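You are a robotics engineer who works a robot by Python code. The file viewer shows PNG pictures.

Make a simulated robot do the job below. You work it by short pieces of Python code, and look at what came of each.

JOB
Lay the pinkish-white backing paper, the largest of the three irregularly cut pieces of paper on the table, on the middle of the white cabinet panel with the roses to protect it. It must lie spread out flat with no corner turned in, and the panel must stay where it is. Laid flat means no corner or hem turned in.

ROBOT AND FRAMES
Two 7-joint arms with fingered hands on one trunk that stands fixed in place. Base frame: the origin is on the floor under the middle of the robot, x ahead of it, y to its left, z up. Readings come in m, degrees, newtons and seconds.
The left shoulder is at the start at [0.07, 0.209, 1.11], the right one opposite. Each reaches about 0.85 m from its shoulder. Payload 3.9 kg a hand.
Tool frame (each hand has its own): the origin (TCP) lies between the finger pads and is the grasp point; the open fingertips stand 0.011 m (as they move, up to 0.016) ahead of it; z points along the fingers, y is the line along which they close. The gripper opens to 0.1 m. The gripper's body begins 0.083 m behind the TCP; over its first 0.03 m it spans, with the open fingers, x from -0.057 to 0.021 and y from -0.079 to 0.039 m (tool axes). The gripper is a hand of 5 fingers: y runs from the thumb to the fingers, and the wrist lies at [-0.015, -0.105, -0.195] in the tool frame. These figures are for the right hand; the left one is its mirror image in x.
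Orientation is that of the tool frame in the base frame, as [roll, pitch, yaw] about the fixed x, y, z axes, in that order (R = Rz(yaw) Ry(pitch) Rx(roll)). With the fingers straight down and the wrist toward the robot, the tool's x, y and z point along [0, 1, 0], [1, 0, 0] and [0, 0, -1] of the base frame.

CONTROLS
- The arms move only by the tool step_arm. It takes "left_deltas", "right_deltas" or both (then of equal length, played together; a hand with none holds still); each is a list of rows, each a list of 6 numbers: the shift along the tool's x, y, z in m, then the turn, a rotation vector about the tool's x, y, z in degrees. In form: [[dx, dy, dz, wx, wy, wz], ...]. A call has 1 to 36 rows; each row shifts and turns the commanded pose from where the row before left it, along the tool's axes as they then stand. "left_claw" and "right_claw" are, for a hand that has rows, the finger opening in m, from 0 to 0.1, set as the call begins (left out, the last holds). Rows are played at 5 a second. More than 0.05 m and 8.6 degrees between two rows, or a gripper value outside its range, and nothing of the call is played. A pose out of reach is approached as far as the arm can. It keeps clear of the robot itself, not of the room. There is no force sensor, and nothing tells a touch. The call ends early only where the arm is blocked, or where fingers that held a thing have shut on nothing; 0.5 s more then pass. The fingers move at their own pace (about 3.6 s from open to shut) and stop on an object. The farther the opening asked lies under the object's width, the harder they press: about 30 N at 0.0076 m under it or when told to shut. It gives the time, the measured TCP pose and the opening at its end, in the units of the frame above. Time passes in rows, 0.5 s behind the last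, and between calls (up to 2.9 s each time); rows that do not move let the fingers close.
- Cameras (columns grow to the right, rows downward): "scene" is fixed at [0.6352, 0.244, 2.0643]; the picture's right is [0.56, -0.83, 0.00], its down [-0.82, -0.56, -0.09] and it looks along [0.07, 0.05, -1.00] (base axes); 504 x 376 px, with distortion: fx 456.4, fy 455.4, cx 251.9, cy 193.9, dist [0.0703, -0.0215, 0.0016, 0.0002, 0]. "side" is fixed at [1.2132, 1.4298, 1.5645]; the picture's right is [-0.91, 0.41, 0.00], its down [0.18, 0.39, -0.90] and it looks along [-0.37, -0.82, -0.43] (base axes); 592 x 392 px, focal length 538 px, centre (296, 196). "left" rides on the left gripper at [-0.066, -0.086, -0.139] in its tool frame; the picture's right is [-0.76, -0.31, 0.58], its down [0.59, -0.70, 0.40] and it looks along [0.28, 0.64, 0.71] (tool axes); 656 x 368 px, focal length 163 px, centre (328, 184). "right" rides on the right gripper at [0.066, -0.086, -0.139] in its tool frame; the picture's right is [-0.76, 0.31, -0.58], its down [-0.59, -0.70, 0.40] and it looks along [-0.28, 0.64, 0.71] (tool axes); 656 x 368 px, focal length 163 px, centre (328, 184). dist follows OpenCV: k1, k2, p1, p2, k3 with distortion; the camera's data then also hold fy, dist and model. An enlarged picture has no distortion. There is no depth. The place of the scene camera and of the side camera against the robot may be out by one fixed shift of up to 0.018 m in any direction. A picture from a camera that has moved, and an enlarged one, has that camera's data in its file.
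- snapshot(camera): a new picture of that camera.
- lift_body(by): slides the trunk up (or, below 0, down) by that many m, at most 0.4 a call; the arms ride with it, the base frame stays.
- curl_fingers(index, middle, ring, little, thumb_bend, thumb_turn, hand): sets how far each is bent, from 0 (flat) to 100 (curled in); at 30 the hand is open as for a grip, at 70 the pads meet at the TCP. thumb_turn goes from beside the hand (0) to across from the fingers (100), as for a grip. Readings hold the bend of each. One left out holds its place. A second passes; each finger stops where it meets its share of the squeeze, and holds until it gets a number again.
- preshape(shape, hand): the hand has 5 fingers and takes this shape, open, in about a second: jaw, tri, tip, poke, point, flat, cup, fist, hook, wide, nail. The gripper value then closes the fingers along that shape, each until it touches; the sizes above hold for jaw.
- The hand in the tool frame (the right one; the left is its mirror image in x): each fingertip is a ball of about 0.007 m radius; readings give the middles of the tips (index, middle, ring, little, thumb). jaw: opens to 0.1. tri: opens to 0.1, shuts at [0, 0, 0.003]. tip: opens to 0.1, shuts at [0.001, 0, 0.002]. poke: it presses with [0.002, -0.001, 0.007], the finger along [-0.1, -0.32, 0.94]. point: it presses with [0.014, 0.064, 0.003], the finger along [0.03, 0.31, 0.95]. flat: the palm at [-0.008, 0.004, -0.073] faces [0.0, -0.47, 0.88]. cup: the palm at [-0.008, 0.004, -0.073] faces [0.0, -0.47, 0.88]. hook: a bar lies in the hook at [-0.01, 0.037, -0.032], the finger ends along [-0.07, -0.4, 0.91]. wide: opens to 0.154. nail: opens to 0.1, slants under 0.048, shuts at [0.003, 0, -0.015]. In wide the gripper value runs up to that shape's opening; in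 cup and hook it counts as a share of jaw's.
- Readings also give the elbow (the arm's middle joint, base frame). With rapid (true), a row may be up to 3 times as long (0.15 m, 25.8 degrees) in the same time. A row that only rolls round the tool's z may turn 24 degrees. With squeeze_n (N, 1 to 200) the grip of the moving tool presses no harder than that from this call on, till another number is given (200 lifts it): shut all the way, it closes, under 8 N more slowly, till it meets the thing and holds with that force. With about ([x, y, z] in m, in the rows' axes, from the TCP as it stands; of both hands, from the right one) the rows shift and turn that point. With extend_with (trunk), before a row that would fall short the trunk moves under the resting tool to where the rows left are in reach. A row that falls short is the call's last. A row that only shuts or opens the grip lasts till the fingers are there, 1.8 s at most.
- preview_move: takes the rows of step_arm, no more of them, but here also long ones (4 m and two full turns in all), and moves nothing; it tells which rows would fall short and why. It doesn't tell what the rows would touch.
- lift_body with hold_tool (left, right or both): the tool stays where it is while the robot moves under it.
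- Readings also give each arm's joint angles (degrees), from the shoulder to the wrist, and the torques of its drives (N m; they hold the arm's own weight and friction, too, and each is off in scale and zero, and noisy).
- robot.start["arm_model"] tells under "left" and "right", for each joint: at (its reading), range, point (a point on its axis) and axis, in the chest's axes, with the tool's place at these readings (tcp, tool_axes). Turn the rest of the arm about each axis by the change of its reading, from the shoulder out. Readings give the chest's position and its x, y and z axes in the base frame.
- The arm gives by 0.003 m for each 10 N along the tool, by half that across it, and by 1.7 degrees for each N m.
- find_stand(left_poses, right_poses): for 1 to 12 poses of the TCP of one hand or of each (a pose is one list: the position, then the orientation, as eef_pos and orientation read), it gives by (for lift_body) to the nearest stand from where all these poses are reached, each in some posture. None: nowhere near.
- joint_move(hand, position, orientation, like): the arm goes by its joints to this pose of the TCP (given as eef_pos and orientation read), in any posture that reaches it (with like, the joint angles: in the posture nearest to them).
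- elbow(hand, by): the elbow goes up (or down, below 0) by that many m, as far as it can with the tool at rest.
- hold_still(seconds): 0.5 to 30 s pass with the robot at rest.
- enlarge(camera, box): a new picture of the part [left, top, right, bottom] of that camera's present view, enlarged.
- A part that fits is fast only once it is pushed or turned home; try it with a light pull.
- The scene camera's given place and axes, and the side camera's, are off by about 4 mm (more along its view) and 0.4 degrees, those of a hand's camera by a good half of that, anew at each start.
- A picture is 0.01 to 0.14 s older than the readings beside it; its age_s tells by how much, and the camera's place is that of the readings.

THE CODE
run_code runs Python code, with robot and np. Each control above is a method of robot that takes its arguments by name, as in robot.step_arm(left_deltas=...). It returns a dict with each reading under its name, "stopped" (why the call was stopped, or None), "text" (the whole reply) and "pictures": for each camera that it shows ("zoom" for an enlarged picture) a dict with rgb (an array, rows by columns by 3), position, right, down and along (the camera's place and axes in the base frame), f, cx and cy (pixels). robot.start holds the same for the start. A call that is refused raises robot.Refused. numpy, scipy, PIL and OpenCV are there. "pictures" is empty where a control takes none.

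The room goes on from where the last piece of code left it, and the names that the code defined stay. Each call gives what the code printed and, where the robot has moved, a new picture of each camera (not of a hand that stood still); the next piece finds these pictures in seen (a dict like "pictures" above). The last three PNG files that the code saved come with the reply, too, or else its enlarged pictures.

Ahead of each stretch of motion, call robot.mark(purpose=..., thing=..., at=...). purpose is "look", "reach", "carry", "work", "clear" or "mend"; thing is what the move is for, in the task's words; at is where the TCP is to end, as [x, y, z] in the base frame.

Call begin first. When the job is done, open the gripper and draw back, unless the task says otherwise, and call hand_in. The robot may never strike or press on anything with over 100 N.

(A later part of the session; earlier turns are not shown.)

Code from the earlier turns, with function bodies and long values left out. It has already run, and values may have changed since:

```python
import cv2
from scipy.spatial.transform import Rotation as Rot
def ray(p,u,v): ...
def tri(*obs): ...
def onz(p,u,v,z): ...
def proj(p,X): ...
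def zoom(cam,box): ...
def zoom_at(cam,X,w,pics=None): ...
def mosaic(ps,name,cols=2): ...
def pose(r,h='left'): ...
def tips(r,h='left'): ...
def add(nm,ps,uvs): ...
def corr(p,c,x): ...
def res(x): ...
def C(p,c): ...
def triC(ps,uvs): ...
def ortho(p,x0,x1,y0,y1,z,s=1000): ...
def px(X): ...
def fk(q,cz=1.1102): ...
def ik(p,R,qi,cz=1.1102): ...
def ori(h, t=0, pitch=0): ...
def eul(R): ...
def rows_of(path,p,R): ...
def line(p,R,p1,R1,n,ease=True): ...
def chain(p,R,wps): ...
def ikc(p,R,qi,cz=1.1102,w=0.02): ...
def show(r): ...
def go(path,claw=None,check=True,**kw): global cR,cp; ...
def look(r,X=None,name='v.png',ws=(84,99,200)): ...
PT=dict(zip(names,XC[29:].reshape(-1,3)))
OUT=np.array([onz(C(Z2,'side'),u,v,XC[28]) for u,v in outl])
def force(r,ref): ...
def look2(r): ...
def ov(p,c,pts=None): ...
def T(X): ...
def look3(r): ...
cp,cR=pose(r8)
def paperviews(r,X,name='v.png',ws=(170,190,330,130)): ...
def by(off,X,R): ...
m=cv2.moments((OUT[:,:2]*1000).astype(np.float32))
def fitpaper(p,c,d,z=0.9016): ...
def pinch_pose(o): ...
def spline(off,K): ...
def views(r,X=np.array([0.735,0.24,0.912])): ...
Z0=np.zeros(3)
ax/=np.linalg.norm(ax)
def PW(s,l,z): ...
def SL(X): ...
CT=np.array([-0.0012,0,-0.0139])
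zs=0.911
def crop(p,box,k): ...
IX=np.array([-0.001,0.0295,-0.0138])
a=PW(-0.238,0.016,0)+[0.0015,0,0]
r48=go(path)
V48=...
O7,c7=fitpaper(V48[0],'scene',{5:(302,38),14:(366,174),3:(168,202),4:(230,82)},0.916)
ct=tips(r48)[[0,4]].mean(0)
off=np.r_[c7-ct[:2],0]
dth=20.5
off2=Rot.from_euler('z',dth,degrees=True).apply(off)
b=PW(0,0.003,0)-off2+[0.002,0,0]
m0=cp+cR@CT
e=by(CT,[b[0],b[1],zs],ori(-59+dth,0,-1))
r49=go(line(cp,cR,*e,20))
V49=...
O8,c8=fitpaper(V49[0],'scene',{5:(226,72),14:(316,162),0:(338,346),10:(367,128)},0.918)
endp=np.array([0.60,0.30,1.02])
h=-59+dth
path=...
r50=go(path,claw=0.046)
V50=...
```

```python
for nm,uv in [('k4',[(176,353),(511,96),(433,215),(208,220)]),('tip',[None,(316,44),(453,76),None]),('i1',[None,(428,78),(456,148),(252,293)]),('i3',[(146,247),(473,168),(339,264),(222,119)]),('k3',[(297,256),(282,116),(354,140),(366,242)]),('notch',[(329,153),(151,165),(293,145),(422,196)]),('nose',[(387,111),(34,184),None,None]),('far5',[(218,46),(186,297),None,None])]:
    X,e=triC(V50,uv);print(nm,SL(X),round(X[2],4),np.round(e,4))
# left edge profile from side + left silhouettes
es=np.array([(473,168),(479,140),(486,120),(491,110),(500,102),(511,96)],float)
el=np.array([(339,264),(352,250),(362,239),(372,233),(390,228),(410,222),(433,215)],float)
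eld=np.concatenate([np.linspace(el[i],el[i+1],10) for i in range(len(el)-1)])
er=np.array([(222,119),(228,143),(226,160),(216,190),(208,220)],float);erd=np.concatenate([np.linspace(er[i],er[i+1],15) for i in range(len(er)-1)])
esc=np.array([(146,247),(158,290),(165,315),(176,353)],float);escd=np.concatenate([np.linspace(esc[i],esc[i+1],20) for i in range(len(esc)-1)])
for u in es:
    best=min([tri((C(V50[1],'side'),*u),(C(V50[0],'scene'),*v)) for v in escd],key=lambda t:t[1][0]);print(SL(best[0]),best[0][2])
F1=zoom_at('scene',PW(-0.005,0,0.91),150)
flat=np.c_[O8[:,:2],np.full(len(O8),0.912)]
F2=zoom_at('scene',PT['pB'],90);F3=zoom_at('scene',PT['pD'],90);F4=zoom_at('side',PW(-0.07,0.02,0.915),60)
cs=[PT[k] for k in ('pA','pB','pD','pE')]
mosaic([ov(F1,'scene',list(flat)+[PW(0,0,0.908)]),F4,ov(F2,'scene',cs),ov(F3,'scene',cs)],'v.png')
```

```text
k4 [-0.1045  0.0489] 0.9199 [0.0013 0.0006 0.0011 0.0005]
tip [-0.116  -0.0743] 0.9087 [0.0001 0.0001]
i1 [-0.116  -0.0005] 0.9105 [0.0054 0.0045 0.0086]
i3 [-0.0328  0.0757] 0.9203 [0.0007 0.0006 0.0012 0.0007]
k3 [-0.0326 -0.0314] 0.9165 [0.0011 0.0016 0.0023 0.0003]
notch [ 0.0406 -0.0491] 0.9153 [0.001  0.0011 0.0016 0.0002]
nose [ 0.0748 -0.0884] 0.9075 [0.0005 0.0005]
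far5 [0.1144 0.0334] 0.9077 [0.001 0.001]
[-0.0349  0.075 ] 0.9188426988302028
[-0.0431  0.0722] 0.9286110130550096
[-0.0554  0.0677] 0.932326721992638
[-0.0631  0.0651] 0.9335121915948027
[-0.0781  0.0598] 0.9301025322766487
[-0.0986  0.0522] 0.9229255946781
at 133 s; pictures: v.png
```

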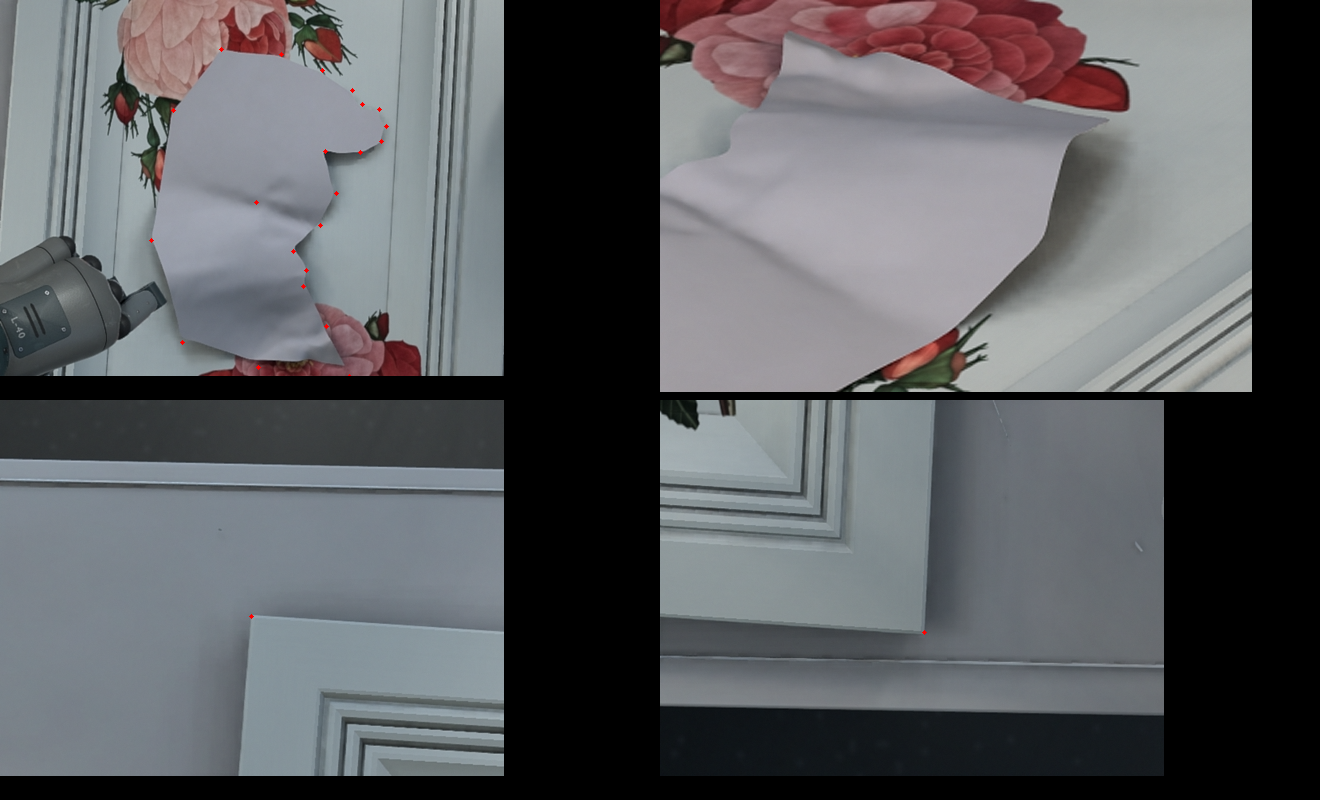

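```python
A_=PW(-0.1045,0.0489,0.92);B_=PW(-0.0328,0.0757,0.92);n=np.cross(B_-A_,[0,0,1]);n/=np.linalg.norm(n)
for c,i,pts in [('side',1,es),('left',2,el),('right',3,er)]:
    out=[]
    for u in pts:
        o,d=ray(C(V50[i],c),*u);X=o+d*((A_-o)@n)/(d@n);out.append((round(SL(X)[0],3),round(X[2],4)))
    print(c,[(float(a),float(b)) for a,b in out])
ol=[(345,367),(303,361),(262,360),(180,338),(152,240),(173,111),(221,51),(283,55),(322,72),(352,95),(362,107),(378,113),(386,128),(380,143),(360,153),(325,152),(334,193),(318,226),(294,250),(306,271),(304,286),(326,326)]
Q=np.array([onz(C(F1,'scene'),*uv,0.912)[:2] for uv in ol]);mm=cv2.moments((Q*1000).astype(np.float32))
print('area ratio',mm['m00']/m['m00'],'centre off',SL(np.array([mm['m10'],mm['m01']])/mm['m00']/1000))
```

```text
side [(-0.035, 0.9189), (-0.045, 0.9277), (-0.057, 0.9315), (-0.065, 0.9321), (-0.082, 0.928), (-0.102, 0.9208)]
left [(-0.032, 0.9209), (-0.048, 0.9295), (-0.06, 0.936), (-0.068, 0.9367), (-0.078, 0.9317), (-0.09, 0.9267), (-0.104, 0.9212)]
right [(-0.035, 0.9216), (-0.064, 0.9355), (-0.076, 0.9356), (-0.09, 0.9262), (-0.105, 0.9199)]
area ratio 0.9667353030448553 centre off [-0.0001  0.0023]
at 133 s; pictures: none, as the robot has not moved
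```

```python
OFF=np.array([0.002,0,0])
m0=cp+cR@CT;a=PW(-0.0605,0.027,0)+OFF;b=PW(-0.2515,0.036,0)+OFF
path=spline(CT,[[0,*m0,-30.5,0,0],[6,*a[:2],0.955,-47,0,-1],[7,*a[:2],0.944,-48,0,-1],[11,*a[:2],0.917,-48,0,-1],[13,*a[:2],zs,-48,0,-1],[14,*a[:2],zs,-48,0,-1],[35,*b[:2],zs,-59.6,0,-1],[36,*b[:2],zs,-59.6,0,-1]])
robot.mark(purpose='mend',thing='pinkish-white backing paper',at=path[-1][0].tolist())
r51=go(path)
if r51: V51=paperviews(r51,PW(-0.2,0.01,0.91),ws=(150,110,330,150));print([SL(t) for t in tips(r51)[[0,4]]])
```

```text
t 140.7 stopped None pos [0.5133, 0.1528, 0.9007] ori [-179.1, 0.2, 30.4] open 0.0462 bend [60.0, 91.0, 94.0, 96.0, 42.0, 100.0]
 tips tool [[-0.0011, 0.03, -0.0144], [0.0073, -0.0122, -0.0328], [0.0222, -0.017, -0.0411], [0.0336, -0.0156, -0.0487], [-0.0009, -0.03, -0.0135]]
 index,thumb base [0.5277 0.1262 0.9146] [0.4975 0.1781 0.9147]
 q [121.0, 61.5, 51.9, 110.5, -52.3, -48.4, -12.0] tau [12.63, -4.23, 5.27, 0.28, 0.38, 0.06, -0.07] chest [-0.0005, 0.0001, 1.1104]
 cmd [0.5148 0.1526 0.8971] [-179.     0.    30.4]
[array([-0.2508,  0.0059]), array([-0.2506,  0.0659])]
at 141 s; pictures: scene, left, side, v.png
```

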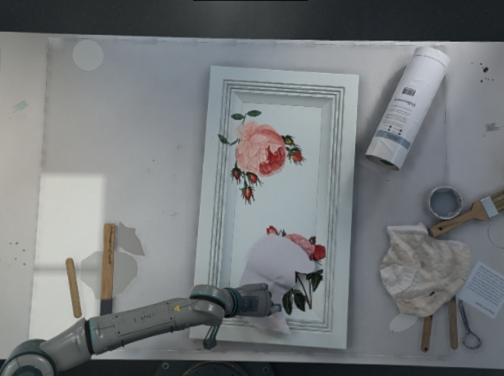

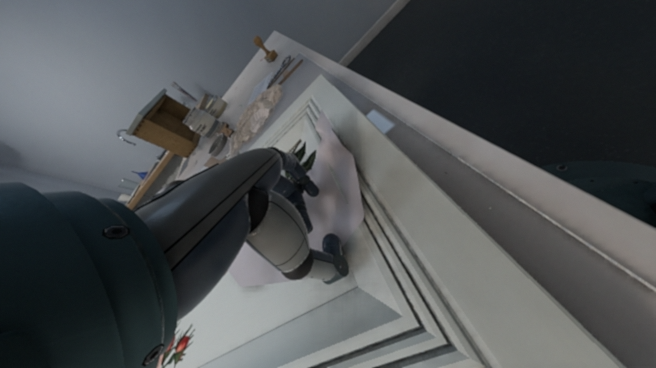

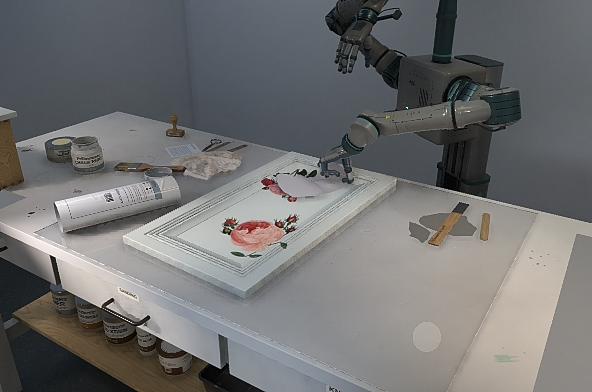

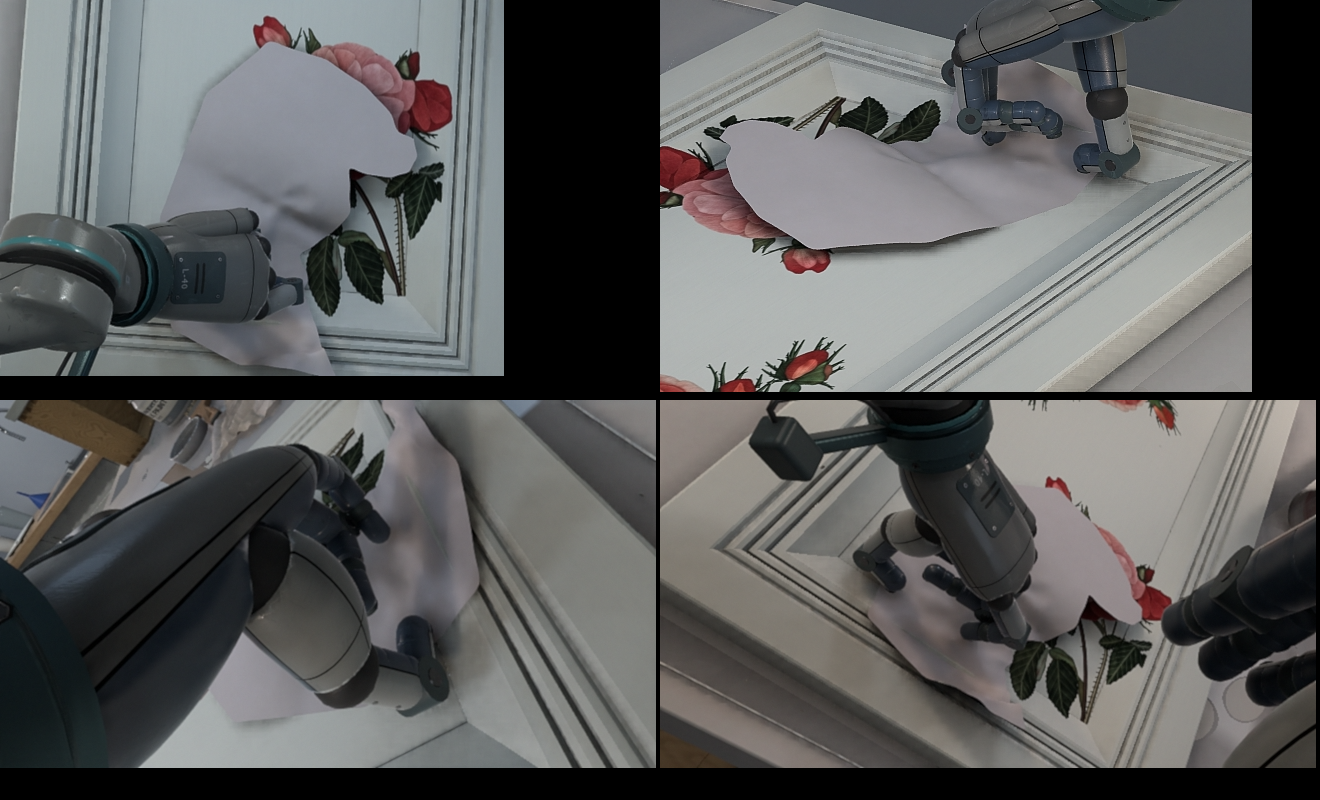

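```python
vl=[SL(onz(C(V51[0],'scene'),*uv,0.908)) for uv in [(188,156),(225,175),(272,203),(328,230)]];print(vl)
fitpaper(V51[0],'scene',{5:(266,42),14:(350,169),4:(205,93)},0.916)
m0=cp+cR@CT;a=PW(-0.150,0.0,0)+OFF
path=spline(CT,[[0,*m0,-59.6,0,-1],[2,*m0[:2],0.925,-59.6,0,-1],[5,*(m0[:2]+0.01*ax[:2]),0.955,-62,0,-1],[11,*a[:2],0.945,-80,0,-1]])
robot.mark(purpose='mend',thing='pinkish-white backing paper',at=PW(-0.15,0,0.898).tolist())
r52=go(path)
if r52: V52=paperviews(r52,PW(-0.22,0.01,0.91),ws=(150,110,400,150))
```

```text
[array([-0.1651,  0.0627]), array([-0.1772,  0.0344]), array([-0.1954, -0.0016]), array([-0.2123, -0.0441])]
rot 1.5921722892777423 centre [0.5751 0.1507] resid [0.0006 0.0014 0.0008]
t 143.5 stopped None pos [0.6199, 0.1731, 0.932] ori [-179.3, 0.5, 9.7] open 0.046 bend [60.0, 91.0, 93.0, 96.0, 42.0, 100.0]
 tips tool [[-0.0021, 0.0309, -0.0149], [0.0093, -0.0114, -0.0324], [0.0235, -0.0161, -0.0414], [0.0331, -0.0158, -0.0481], [-0.0009, -0.03, -0.0135]]
 index,thumb base [0.6232 0.1421 0.9465] [0.6141 0.2024 0.9459]
 q [106.2, 41.5, 66.1, 67.8, -18.6, -77.7, -44.8] tau [22.59, -0.86, 6.17, -1.02, 0.58, 0.46, -0.03] chest [-0.0005, 0.0007, 1.1099]
 cmd [0.6208 0.1725 0.9311] [-179.    0.   10.]
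at 144 s; pictures: scene, left, side, v.png
```

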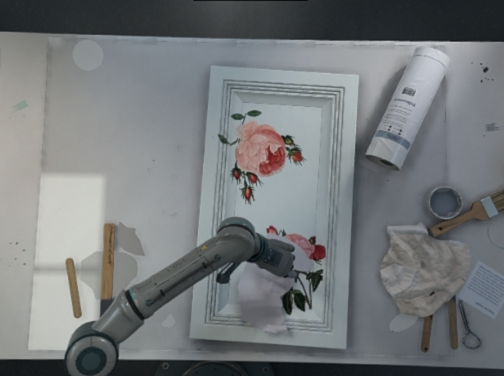

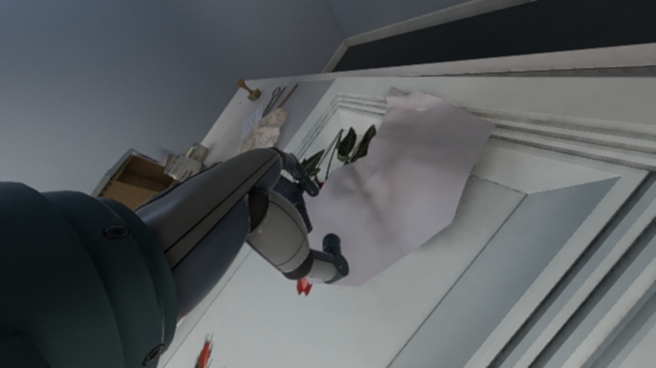

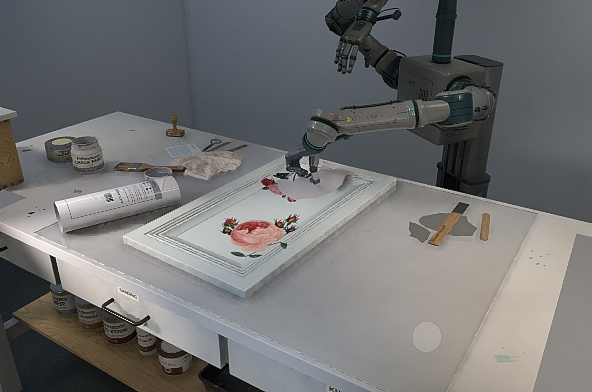

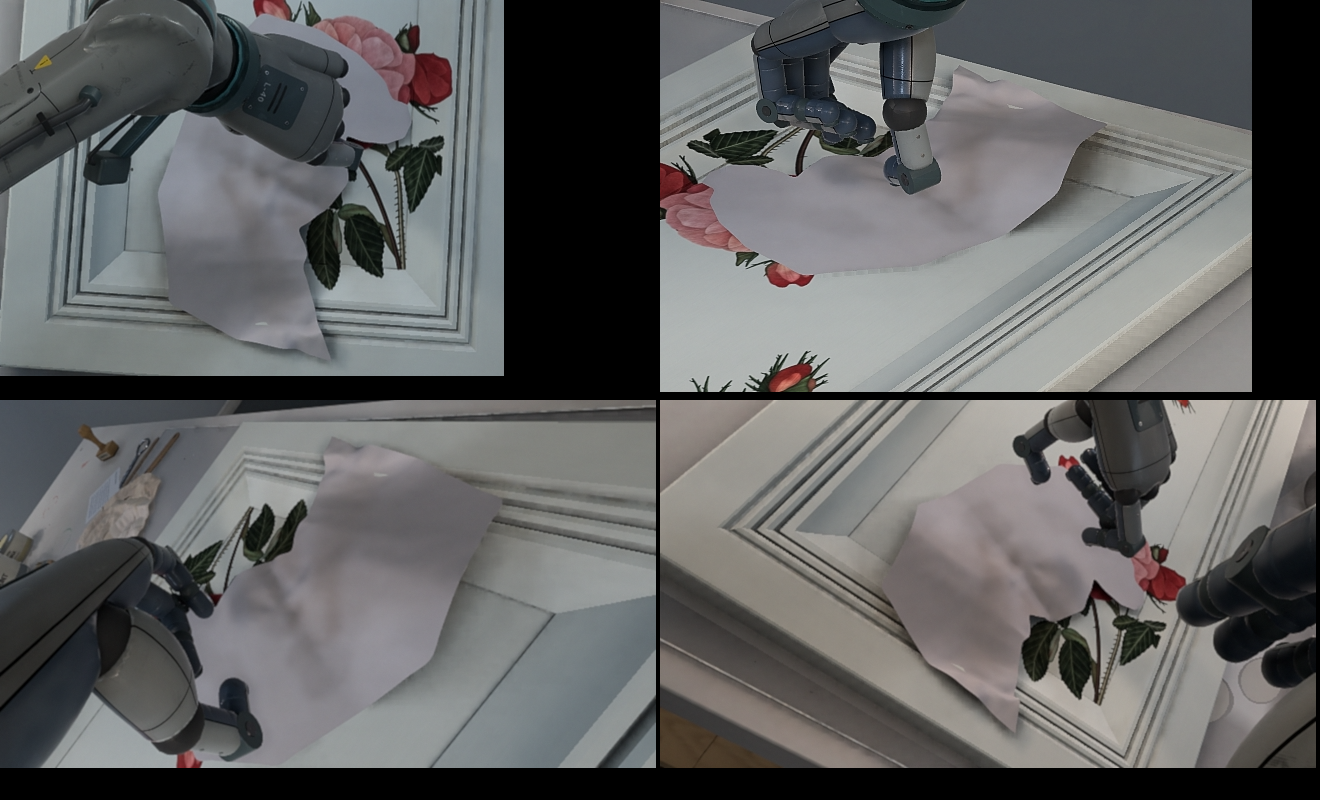

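```python
m0=cp+cR@CT;a=PW(-0.150,0.0,0)+OFF;b=PW(-0.2425,0.018,0)+OFF
path=spline(CT,[[0,*m0,-80,0,-1],[3,*a[:2],0.918,-80,0,-1],[5,*a[:2],zs,-80,0,-1],[6,*a[:2],zs,-80,0,-1],[21,*b[:2],zs,-56.5,0,-1],[22,*b[:2],zs,-56.5,0,-1]])
robot.mark(purpose='mend',thing='pinkish-white backing paper',at=path[-1][0].tolist())
r53=go(path)
if r53:
    V53=paperviews(r53,PW(-0.28,0.0,0.91),ws=(150,110,400,170));print([SL(t) for t in tips(r53)[[0,4]]])
    for h in (25,15,5):
        wps=[(cp+[0,0,0.05],cR,2),(PW(-0.287,0.04,0.95),ori(h,0,-12),12),(PW(-0.287,0.04,0.903),ori(h,0,-12),3),(PW(-0.287,-0.035,0.94),ori(h,0,-12),4),(PW(-0.287,-0.035,0.903),ori(h,0,-12),3),(PW(0,-0.035,0.898),ori(h-8,0,-1),10)]
        print(h,robot.preview_move(left_deltas=rows_of(chain(cp,cR,wps),cp,cR))['text'].split('\n')[0])
```

```text
t 148.1 stopped None pos [0.528, 0.142, 0.9022] ori [-179.0, 0.0, 33.3] open 0.0466 bend [60.0, 91.0, 93.0, 96.0, 42.0, 100.0]
 tips tool [[-0.0003, 0.0305, -0.0136], [0.0093, -0.0114, -0.0324], [0.0235, -0.0161, -0.0414], [0.0331, -0.0158, -0.0481], [-0.0009, -0.03, -0.0135]]
 index,thumb base [0.5446 0.1161 0.9153] [0.5109 0.1664 0.9162]
 q [122.9, 56.3, 48.9, 108.1, -52.3, -44.6, -9.4] tau [15.75, -3.64, 5.8, -0.57, 0.0, 0.4, -0.06] chest [-0.0008, -0.0007, 1.1101]
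 cmd [0.5316 0.1417 0.8971] [-179.     0.    33.5]
[array([-0.2413, -0.0113]), array([-0.245 ,  0.0491])]
25 every row is in reach
15 every row is in reach
5 every row is in reach
at 148 s; pictures: scene, left, side, v.png
```

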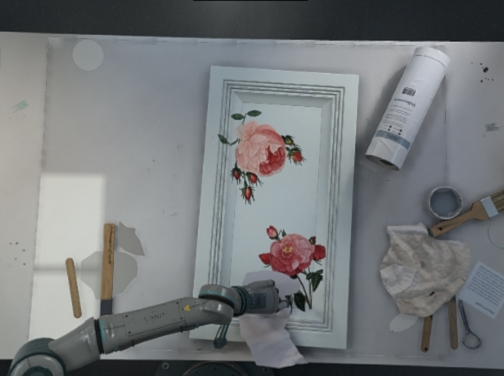

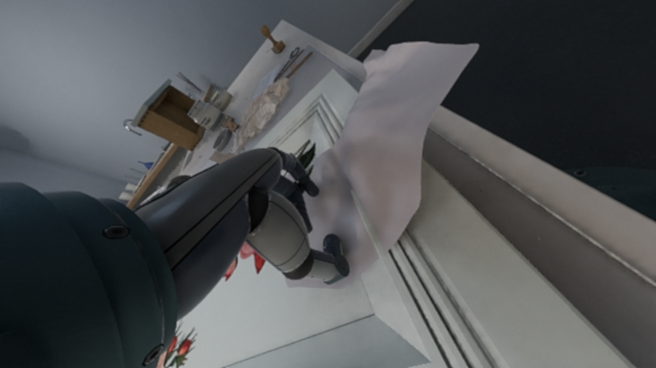

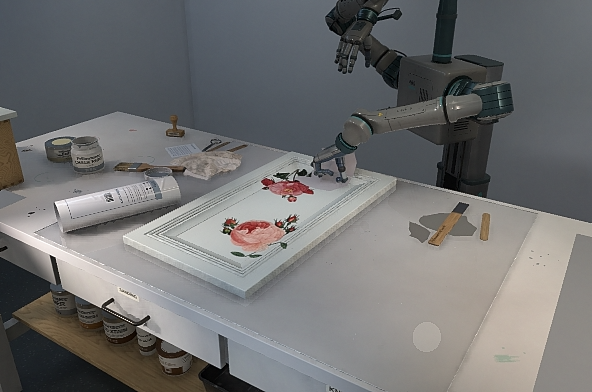

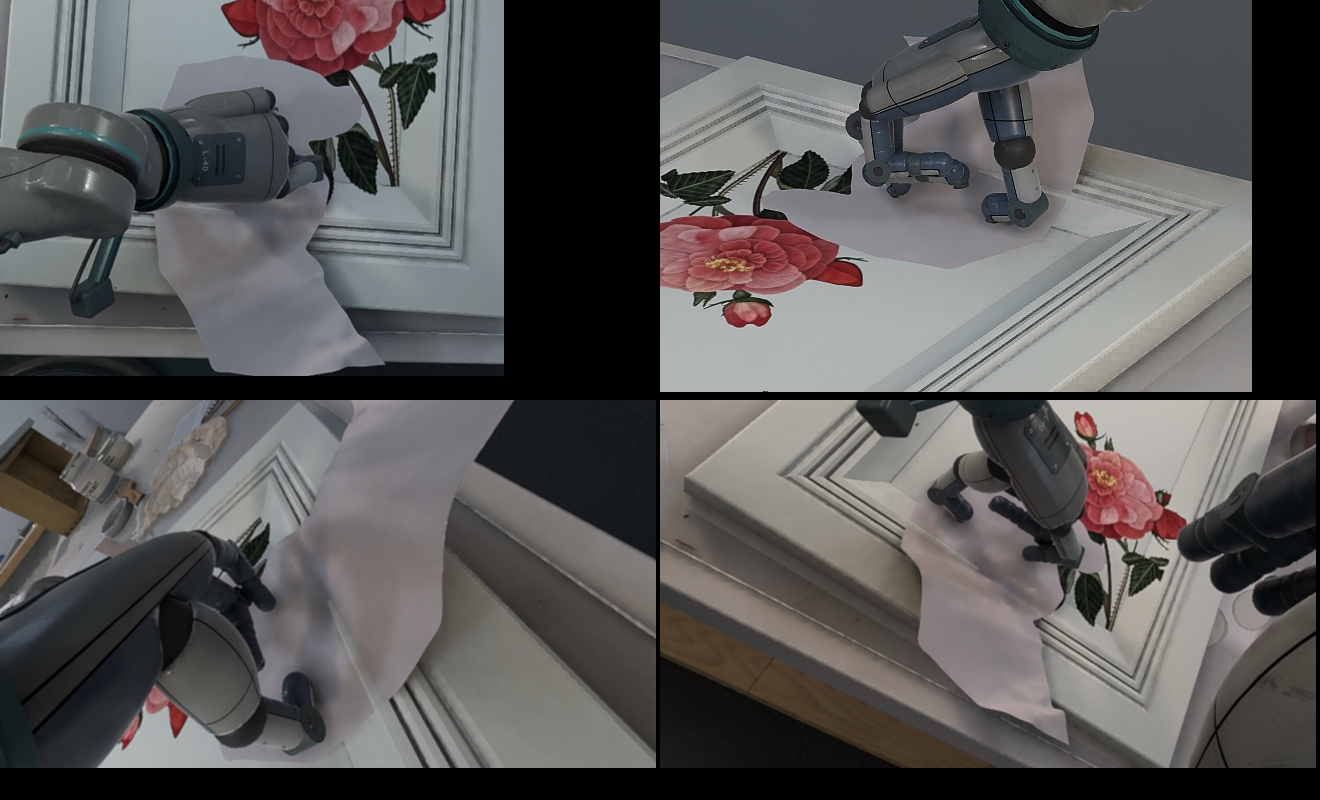

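```python
m0=cp+cR@CT;a=m0-0.004*ax;b=PW(-0.290,0.040,0)+OFF
path=spline(CT,[[0,*m0,-56.5,0,-1],[2,*a[:2],zs,-56.5,0,-1],[4,*a[:2],0.925,-56.5,0,-1],[7,*a[:2],0.965,-50,0,-2],[13,*((a+b)[:2]/2),0.985,-10,0,-6],[19,*b[:2],0.965,22,0,-10]])
robot.mark(purpose='mend',thing='pinkish-white backing paper',at=PW(-0.29,0.04,0.905).tolist())
r54=go(path)
if r54: V54=paperviews(r54,PW(-0.28,0.0,0.91),ws=(150,110,500,170));print([SL(t) for t in tips(r54)[[0,4]]])
```

```text
t 152.2 stopped None pos [0.4732, 0.1353, 0.9523] ori [-169.9, 0.2, 111.8] open 0.0456 bend [61.0, 91.0, 93.0, 96.0, 42.0, 100.0]
 tips tool [[-0.0006, 0.0301, -0.0142], [0.0093, -0.0114, -0.0324], [0.0235, -0.0161, -0.0414], [0.0331, -0.0158, -0.0481], [-0.0027, -0.0298, -0.0124]]
 index,thumb base [0.5032 0.1467 0.961 ] [0.449  0.1228 0.9697]
 q [158.0, 24.9, 27.4, 124.3, -60.0, -56.0, 105.8] tau [13.84, -1.48, 3.01, -3.63, -0.48, -0.17, -0.06] chest [-0.0002, 0.0002, 1.1098]
 cmd [0.476  0.136  0.9513] [-170.    0.  112.]
[array([-0.2615,  0.036 ]), array([-0.3205,  0.0428])]
at 152 s; pictures: scene, left, side, v.png
```

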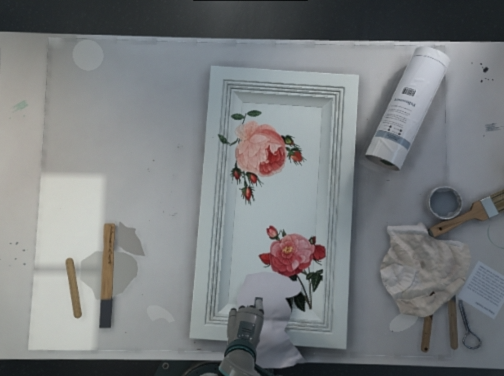

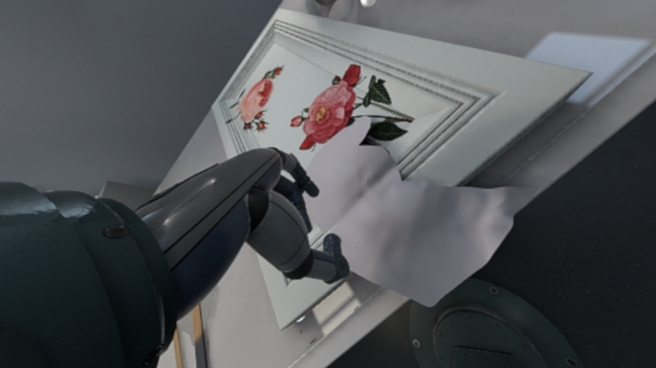

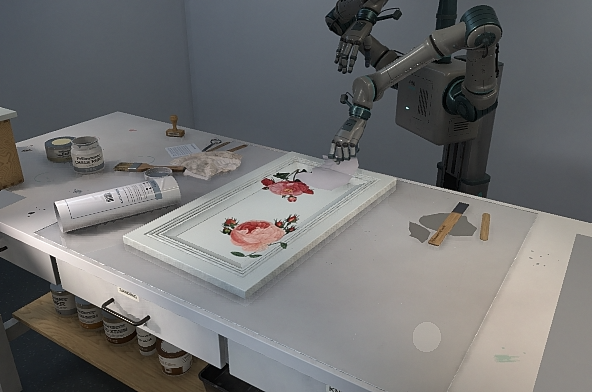

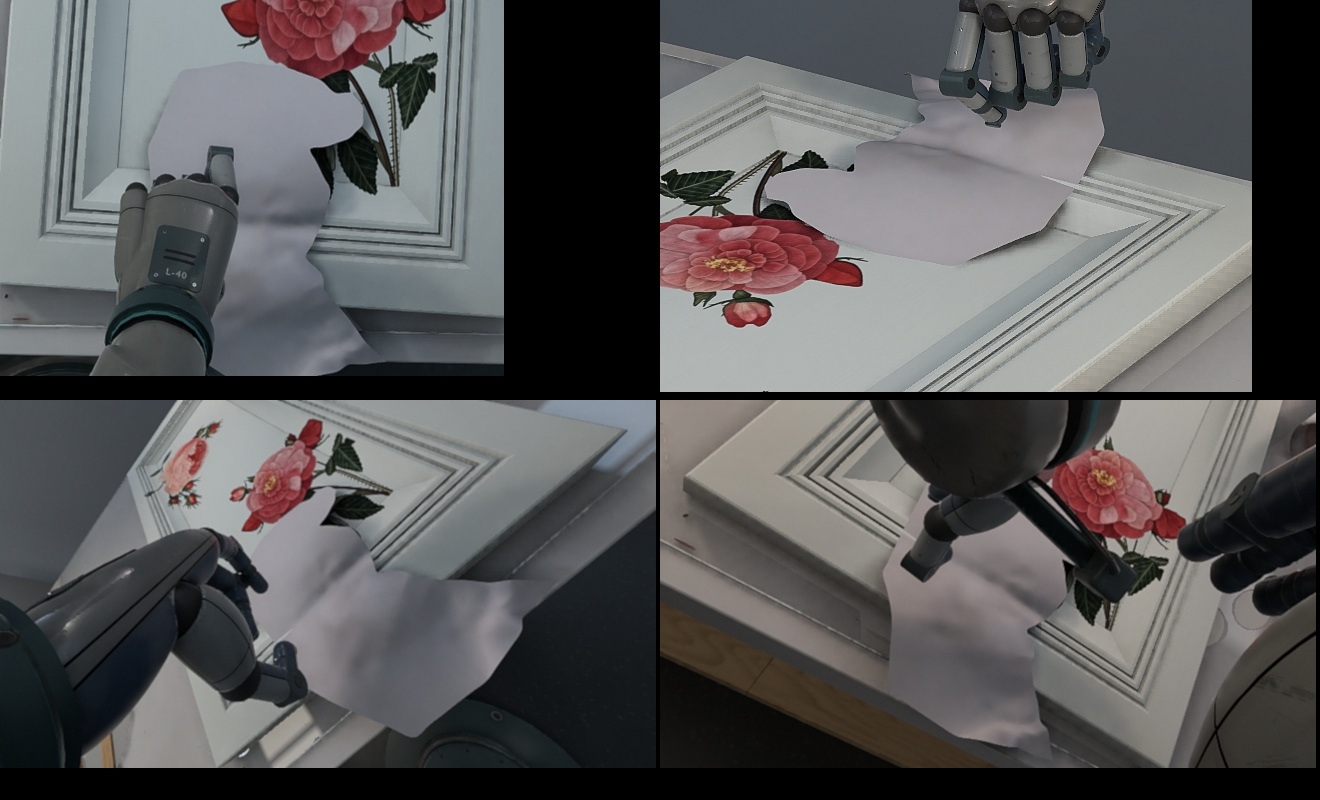

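```python
m0=cp+cR@CT;a=PW(-0.290,0.050,0)+OFF;zr=0.918
path=spline(CT,[[0,*m0,22,0,-10],[3,*a[:2],0.942,25,0,-12],[7,*a[:2],0.923,25,0,-12],[9,*a[:2],zr,25,0,-12],[10,*a[:2],zr,25,0,-12]])
r55=go(path)
if r55: force(r55,r54);V55=paperviews(r55,PW(-0.28,0.0,0.91),ws=(150,90,400,170));print([SL(t) for t in tips(r55)[[0,4]]])
```

```text
t 154.2 stopped None pos [0.4684, 0.1436, 0.9105] ori [-168.2, 0.3, 114.6] open 0.0453 bend [61.0, 91.0, 93.0, 96.0, 42.0, 100.0]
 tips tool [[-0.0006, 0.0301, -0.0142], [0.0093, -0.0114, -0.0324], [0.0235, -0.0161, -0.0414], [0.0331, -0.0158, -0.0481], [-0.0009, -0.0299, -0.0133]]
 index,thumb base [0.4981 0.1566 0.9182] [0.4446 0.1318 0.9296]
 q [153.2, 22.9, 24.5, 124.9, -66.0, -51.3, 111.1] tau [10.53, -0.92, 1.9, -2.43, -0.31, -0.3, -0.12] chest [-0.0015, -0.0008, 1.1101]
 cmd [0.4705 0.1443 0.9044] [-168.    0.  115.]
 dtau [-3.31  0.56 -1.11  1.2   0.17 -0.13 -0.06] Jz [ 0.3991  0.0578  0.1821 -0.2471 -0.04   -0.0051  0.0065] Fz 6.939041095276008
[array([-0.261 ,  0.0471]), array([-0.3196,  0.0528])]
at 154 s; pictures: scene, left, side, v.png
```

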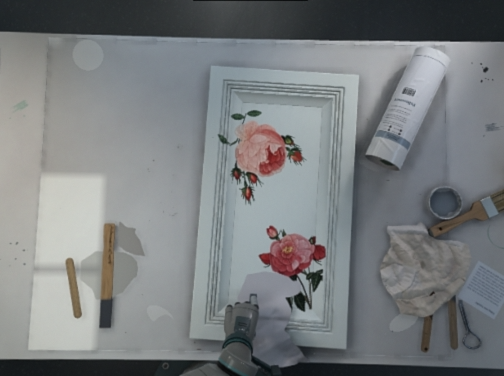

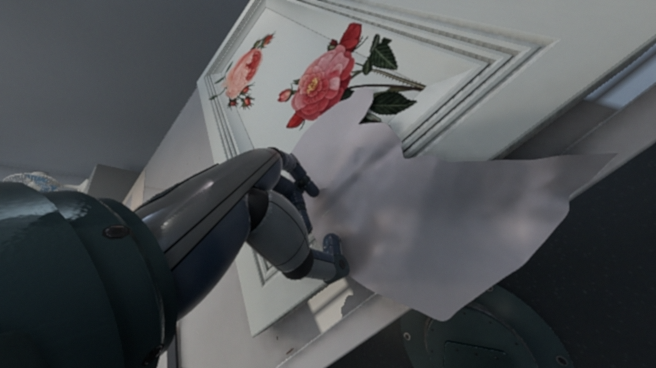

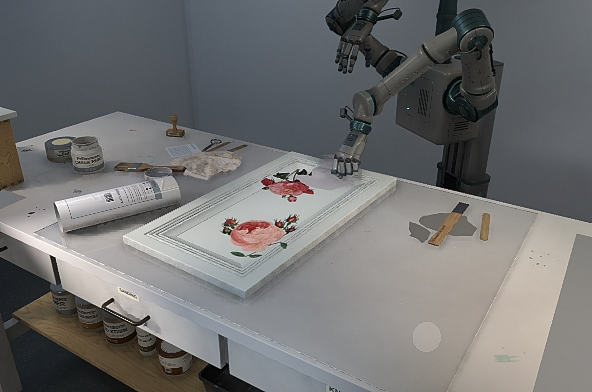

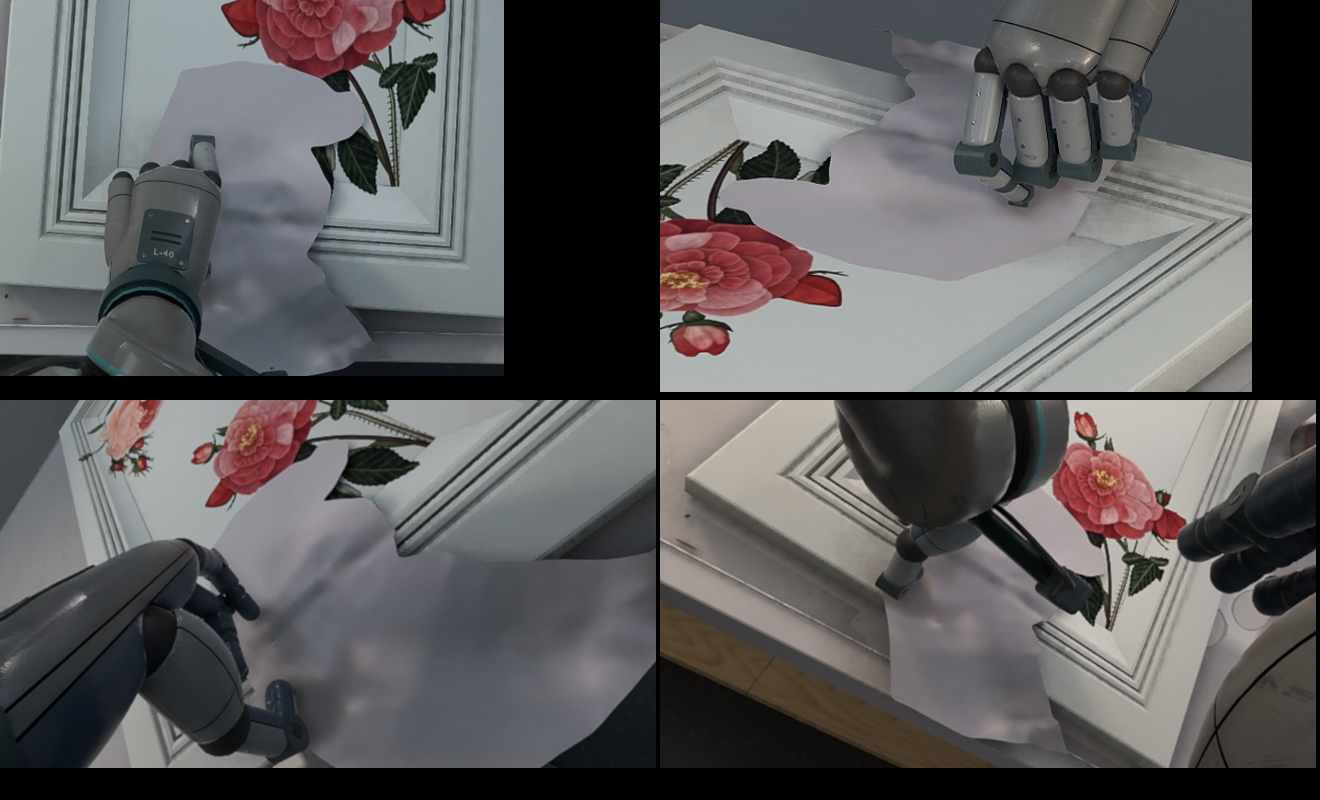

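```python
m0=cp+cR@CT;a=PW(-0.289,0.013,0)+OFF;b=PW(-0.289,-0.024,0)+OFF;zr=0.919
print(SL(onz(C(V55[0],'scene'),307,254,0.925)),SL(onz(C(V55[0],'scene'),326,222,0.92)),SL(onz(C(V55[0],'scene'),311,147,0.915)))
K=[[0,*m0,25,0,-12],[2,*m0[:2],zr-.001,25,0,-14],[5,*m0[:2],0.942,25,0,-14],[8,*a[:2],0.942,25,0,-14],[12,*a[:2],zr,25,0,-14],[14,*a[:2],zr,25,0,-14],[17,*a[:2],0.942,25,0,-14],[20,*b[:2],0.942,22,0,-14],[24,*b[:2],zr,22,0,-14],[26,*b[:2],zr,22,0,-14]]
path=spline(CT,K)
robot.mark(purpose='mend',thing='pinkish-white backing paper',at=path[-1][0].tolist())
r56=go(path)
if r56: V56=paperviews(r56,PW(-0.28,0.0,0.91),ws=(170,90,400,170));print([SL(t) for t in tips(r56)[[0,4]]])
```

```text
[-0.306  -0.0377] [-0.2834 -0.0505] [-0.2313 -0.0369]
t 159.6 stopped None pos [0.5073, 0.082, 0.911] ori [-166.3, 0.2, 112.0] open 0.0458 bend [61.0, 91.0, 93.0, 96.0, 42.0, 100.0]
 tips tool [[-0.0008, 0.0293, -0.0144], [0.0093, -0.0114, -0.0324], [0.0235, -0.0161, -0.0414], [0.0331, -0.0158, -0.0481], [-0.0014, -0.0311, -0.0131]]
 index,thumb base [0.5371 0.0932 0.9181] [0.4827 0.0706 0.9311]
 q [143.5, 15.8, 33.1, 111.5, -57.2, -54.8, 106.6] tau [14.6, 0.2, 2.65, -2.21, -0.18, 0.11, -0.07] chest [-0.0011, 0.0001, 1.1097]
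 cmd [0.5083 0.0809 0.9055] [-166.    0.  112.]
[array([-0.2593, -0.0273]), array([-0.3177, -0.0193])]
at 160 s; pictures: scene, left, side, v.png
```

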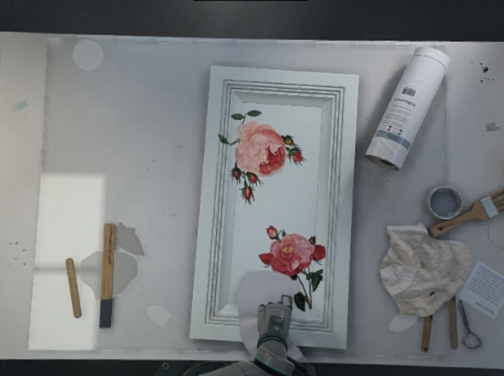

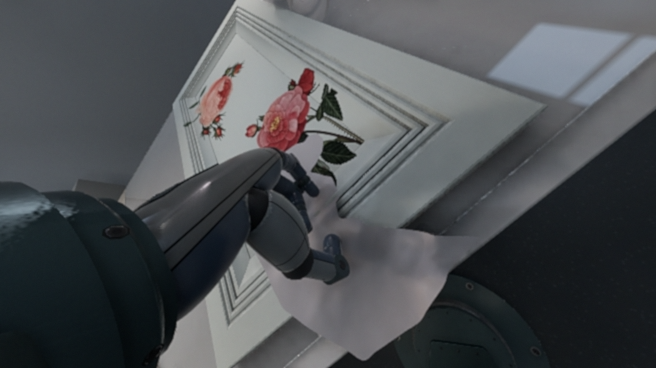

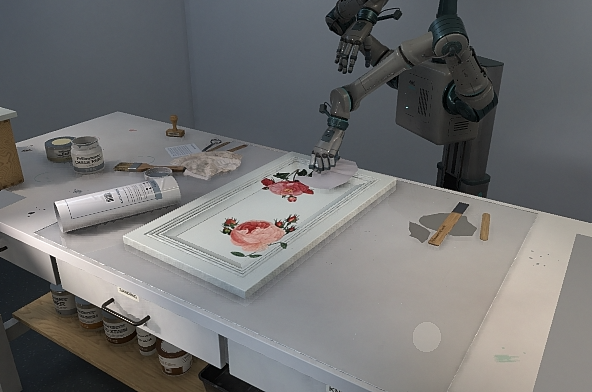

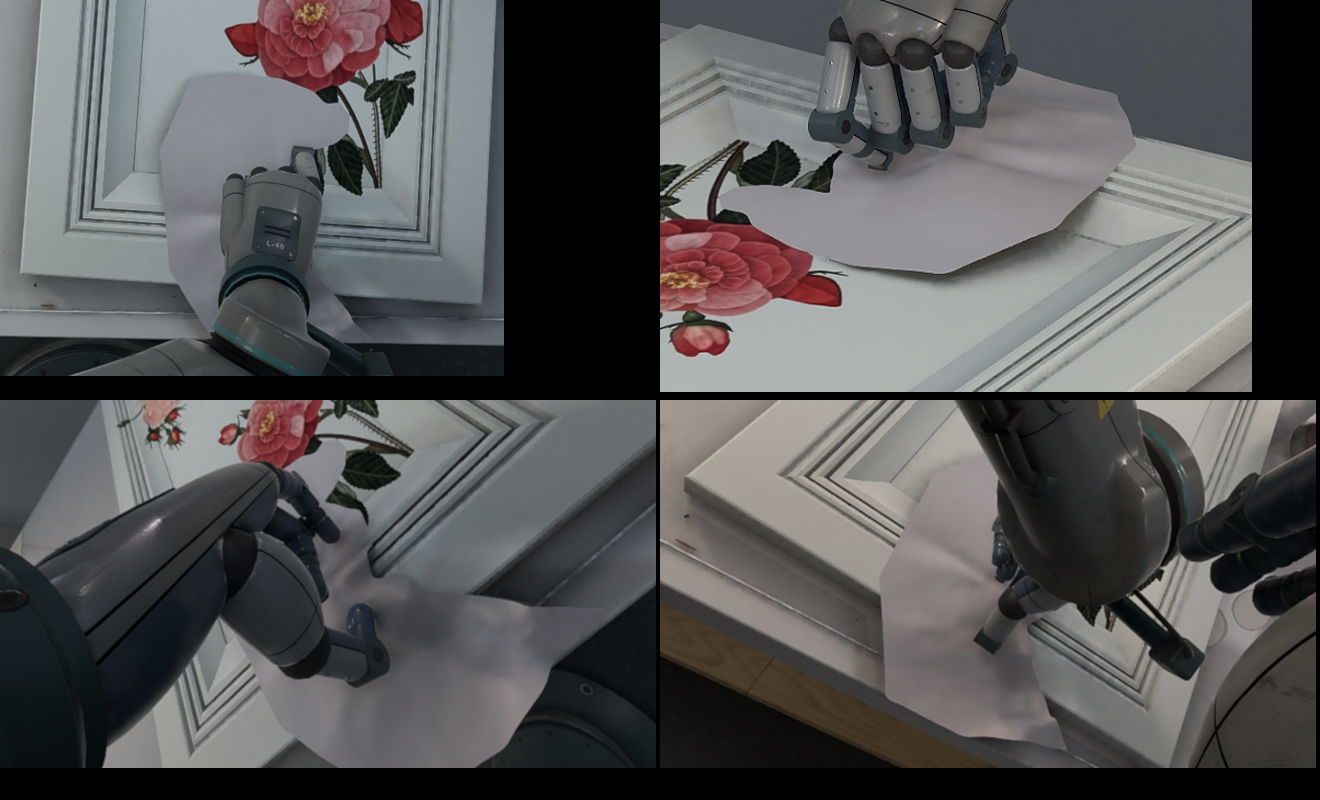

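```python
m0=cp+cR@IX;print(m0,SL(m0))
def Q_(s,l): return (PW(s,l,0)+OFF)[:2]
zi=0.9108
K=[[0,*m0,22,0,-14],[3,*Q_(-0.250,-0.027),zi+.001,22,0,-15],[6,*Q_(-0.228,-0.027),zi,22,0,-15],[10,*Q_(-0.195,-0.027),zi,22,0,-6],[12,*Q_(-0.178,-0.027),zi,22,0,-1],[22,*Q_(-0.07,-0.028),zi,17,0,-1],[23,*Q_(-0.068,-0.028),zi,17,0,-1]]
path=spline(IX,K)
robot.mark(purpose='carry',thing='pinkish-white backing paper',at=PW(0,-0.022,0.897).tolist())
r57=go(path)
if r57: V57=paperviews(r57,PW(-0.1,0.0,0.91),ws=(170,110,400,130));print([SL(t) for t in tips(r57)[[0,4]]])
```

```text
[0.5383 0.092  0.9118] [-0.259 -0.029]
t 164.6 stopped None pos [0.6735, 0.1819, 0.8999] ori [-179.1, -0.3, 106.9] open 0.0463 bend [60.0, 91.0, 93.0, 96.0, 42.0, 100.0]
 tips tool [[-0.0012, 0.0294, -0.0139], [0.0093, -0.0114, -0.0324], [0.0235, -0.0161, -0.0414], [0.0331, -0.0158, -0.0481], [-0.0015, -0.0295, -0.013]]
 index,thumb base [0.7022 0.1893 0.9133] [0.6459 0.1719 0.9134]
 q [128.0, 19.7, 28.2, 84.4, -72.0, -45.3, 87.2] tau [18.66, 0.01, 2.73, -3.59, -0.47, -0.19, -0.12] chest [-0.0015, -0.0002, 1.1098]
 cmd [0.6758 0.1816 0.8975] [-179.    0.  107.]
[array([-0.0683, -0.0279]), array([-0.1257, -0.0144])]
at 165 s; pictures: scene, left, side, v.png
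```

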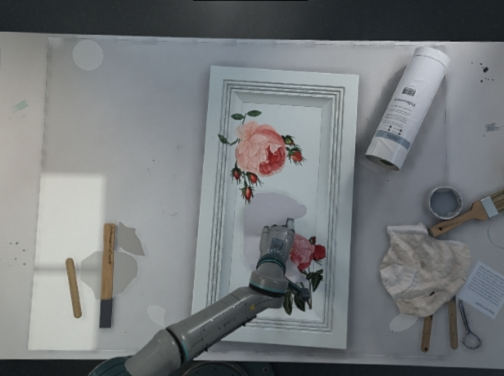

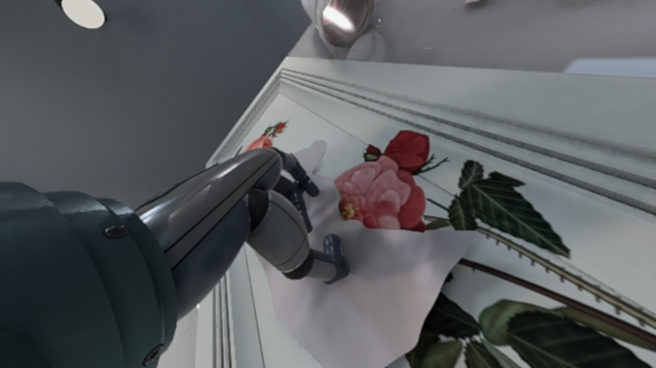

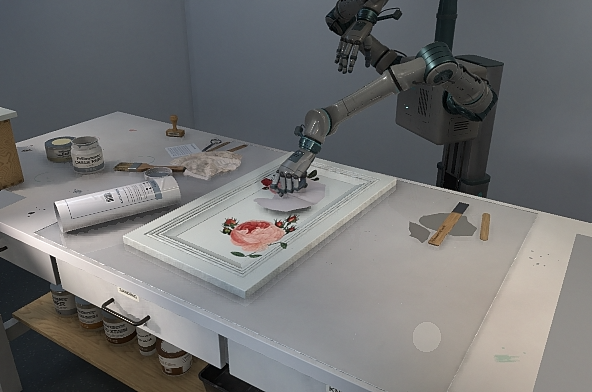

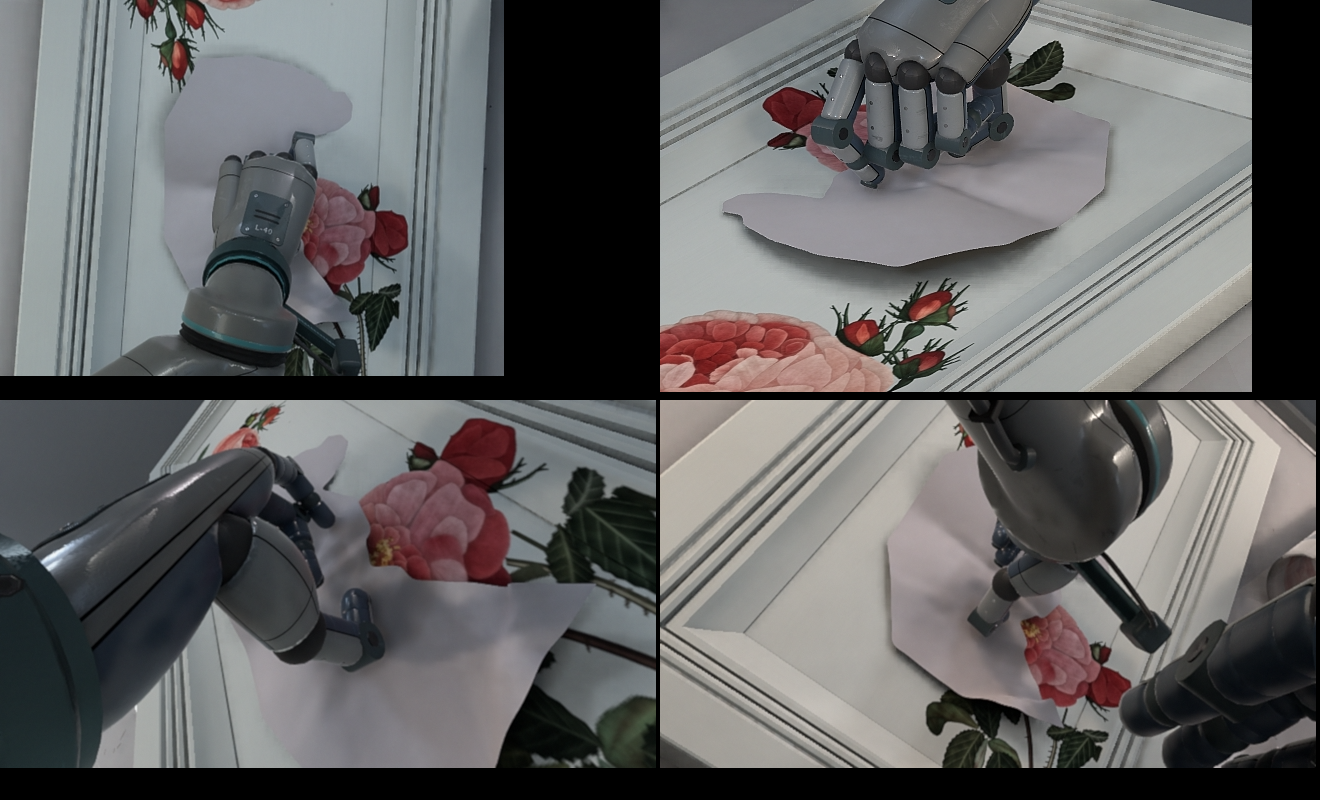

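```python
O9,c9=fitpaper(V57[0],'scene',{5:(191,57),4:(163,121),10:(346,93),3:(165,241)},0.913);print(SL(c9))
rot=np.degrees(np.arctan2(*(O9[5,:2]-O9[0,:2])[::-1])-np.arctan2(*(OUT[5,:2]-OUT[0,:2])[::-1]))
dth=19-rot;ct=tips(r57)[[0,4]].mean(0)
b=PW(0,0.001,0)-Rot.from_euler('z',dth,degrees=True).apply(np.r_[c9-ct[:2],0])+OFF;h=17+dth;print(rot,SL(b),h)
assert abs(dth)<15 and abs(SL(b)[0])<0.02
e=by(CT,[b[0],b[1],0.9112],ori(h,0,-1))
robot.mark(purpose='carry',thing='pinkish-white backing paper',at=e[0].tolist())
r58=go(line(cp,cR,*e,12))
if r58:
    endp=np.array([0.60,0.29,1.04])
    robot.mark(purpose='clear',thing='pinkish-white backing paper',at=endp.tolist())
    path=spline(Z0,[[0,*cp,h,0,-1],[2,cp[0],cp[1],0.915,h,0,-1],[5,cp[0]-0.015,cp[1]+0.006,0.965,h,0,-1],[12,*(endp+[0.005,-0.003,-0.002]),h,0,0],[13,*endp,h,0,0]])
    r59=go(path)
    if r59: V59=paperviews(r59,PW(-0.008,0,0.91),ws=(150,100,260,100))
```

```text
rot 23.397715916282525 centre [0.6664 0.2078] resid [0.0048 0.0005 0.0034 0.0018]
[-0.0899  0.0062]
23.397715916282518 [-0.0075 -0.0268] 12.602284083717482
t 167.5 stopped None pos [0.7508, 0.221, 0.9016] ori [-179.2, -0.1, 102.8] open 0.0462 bend [60.0, 91.0, 93.0, 96.0, 42.0, 100.0]
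 tips tool [[-0.0012, 0.0294, -0.0139], [0.0093, -0.0114, -0.0324], [0.0235, -0.0161, -0.0414], [0.0331, -0.0158, -0.0481], [-0.0015, -0.0295, -0.013]]
 index,thumb base [0.7799 0.2264 0.9151] [0.7226 0.213  0.915 ]
 q [112.5, 20.3, 37.3, 56.4, -59.8, -47.4, 58.8] tau [20.97, -0.95, 2.52, -3.18, -0.43, -0.01, -0.12] chest [-0.002, -0.0012, 1.1103]
 cmd [0.7536 0.2221 0.8973] [-179.     0.   102.6]
t 170.6 stopped None pos [0.5972, 0.2896, 1.0408] ori [-179.9, 0.1, 102.6] open 0.047 bend [59.0, 91.0, 93.0, 96.0, 42.0, 100.0]
 tips tool [[-0.0013, 0.0311, -0.0146], [0.0093, -0.0114, -0.0324], [0.0235, -0.0161, -0.0414], [0.0331, -0.0158, -0.0481], [-0.002, -0.0295, -0.0136]]
 index,thumb base [0.6279 0.2951 1.0553] [0.5689 0.2812 1.0545]
 q [154.0, 47.7, 27.8, 100.6, -65.7, -61.6, 68.2] tau [15.2, -8.65, 5.77, -3.52, -0.5, 0.09, -0.1] chest [-0.0002, -0.0011, 1.1103]
 cmd [0.6  0.29 1.04] [180.    0.  102.6]
at 171 s; pictures: scene, left, side, v.png
```

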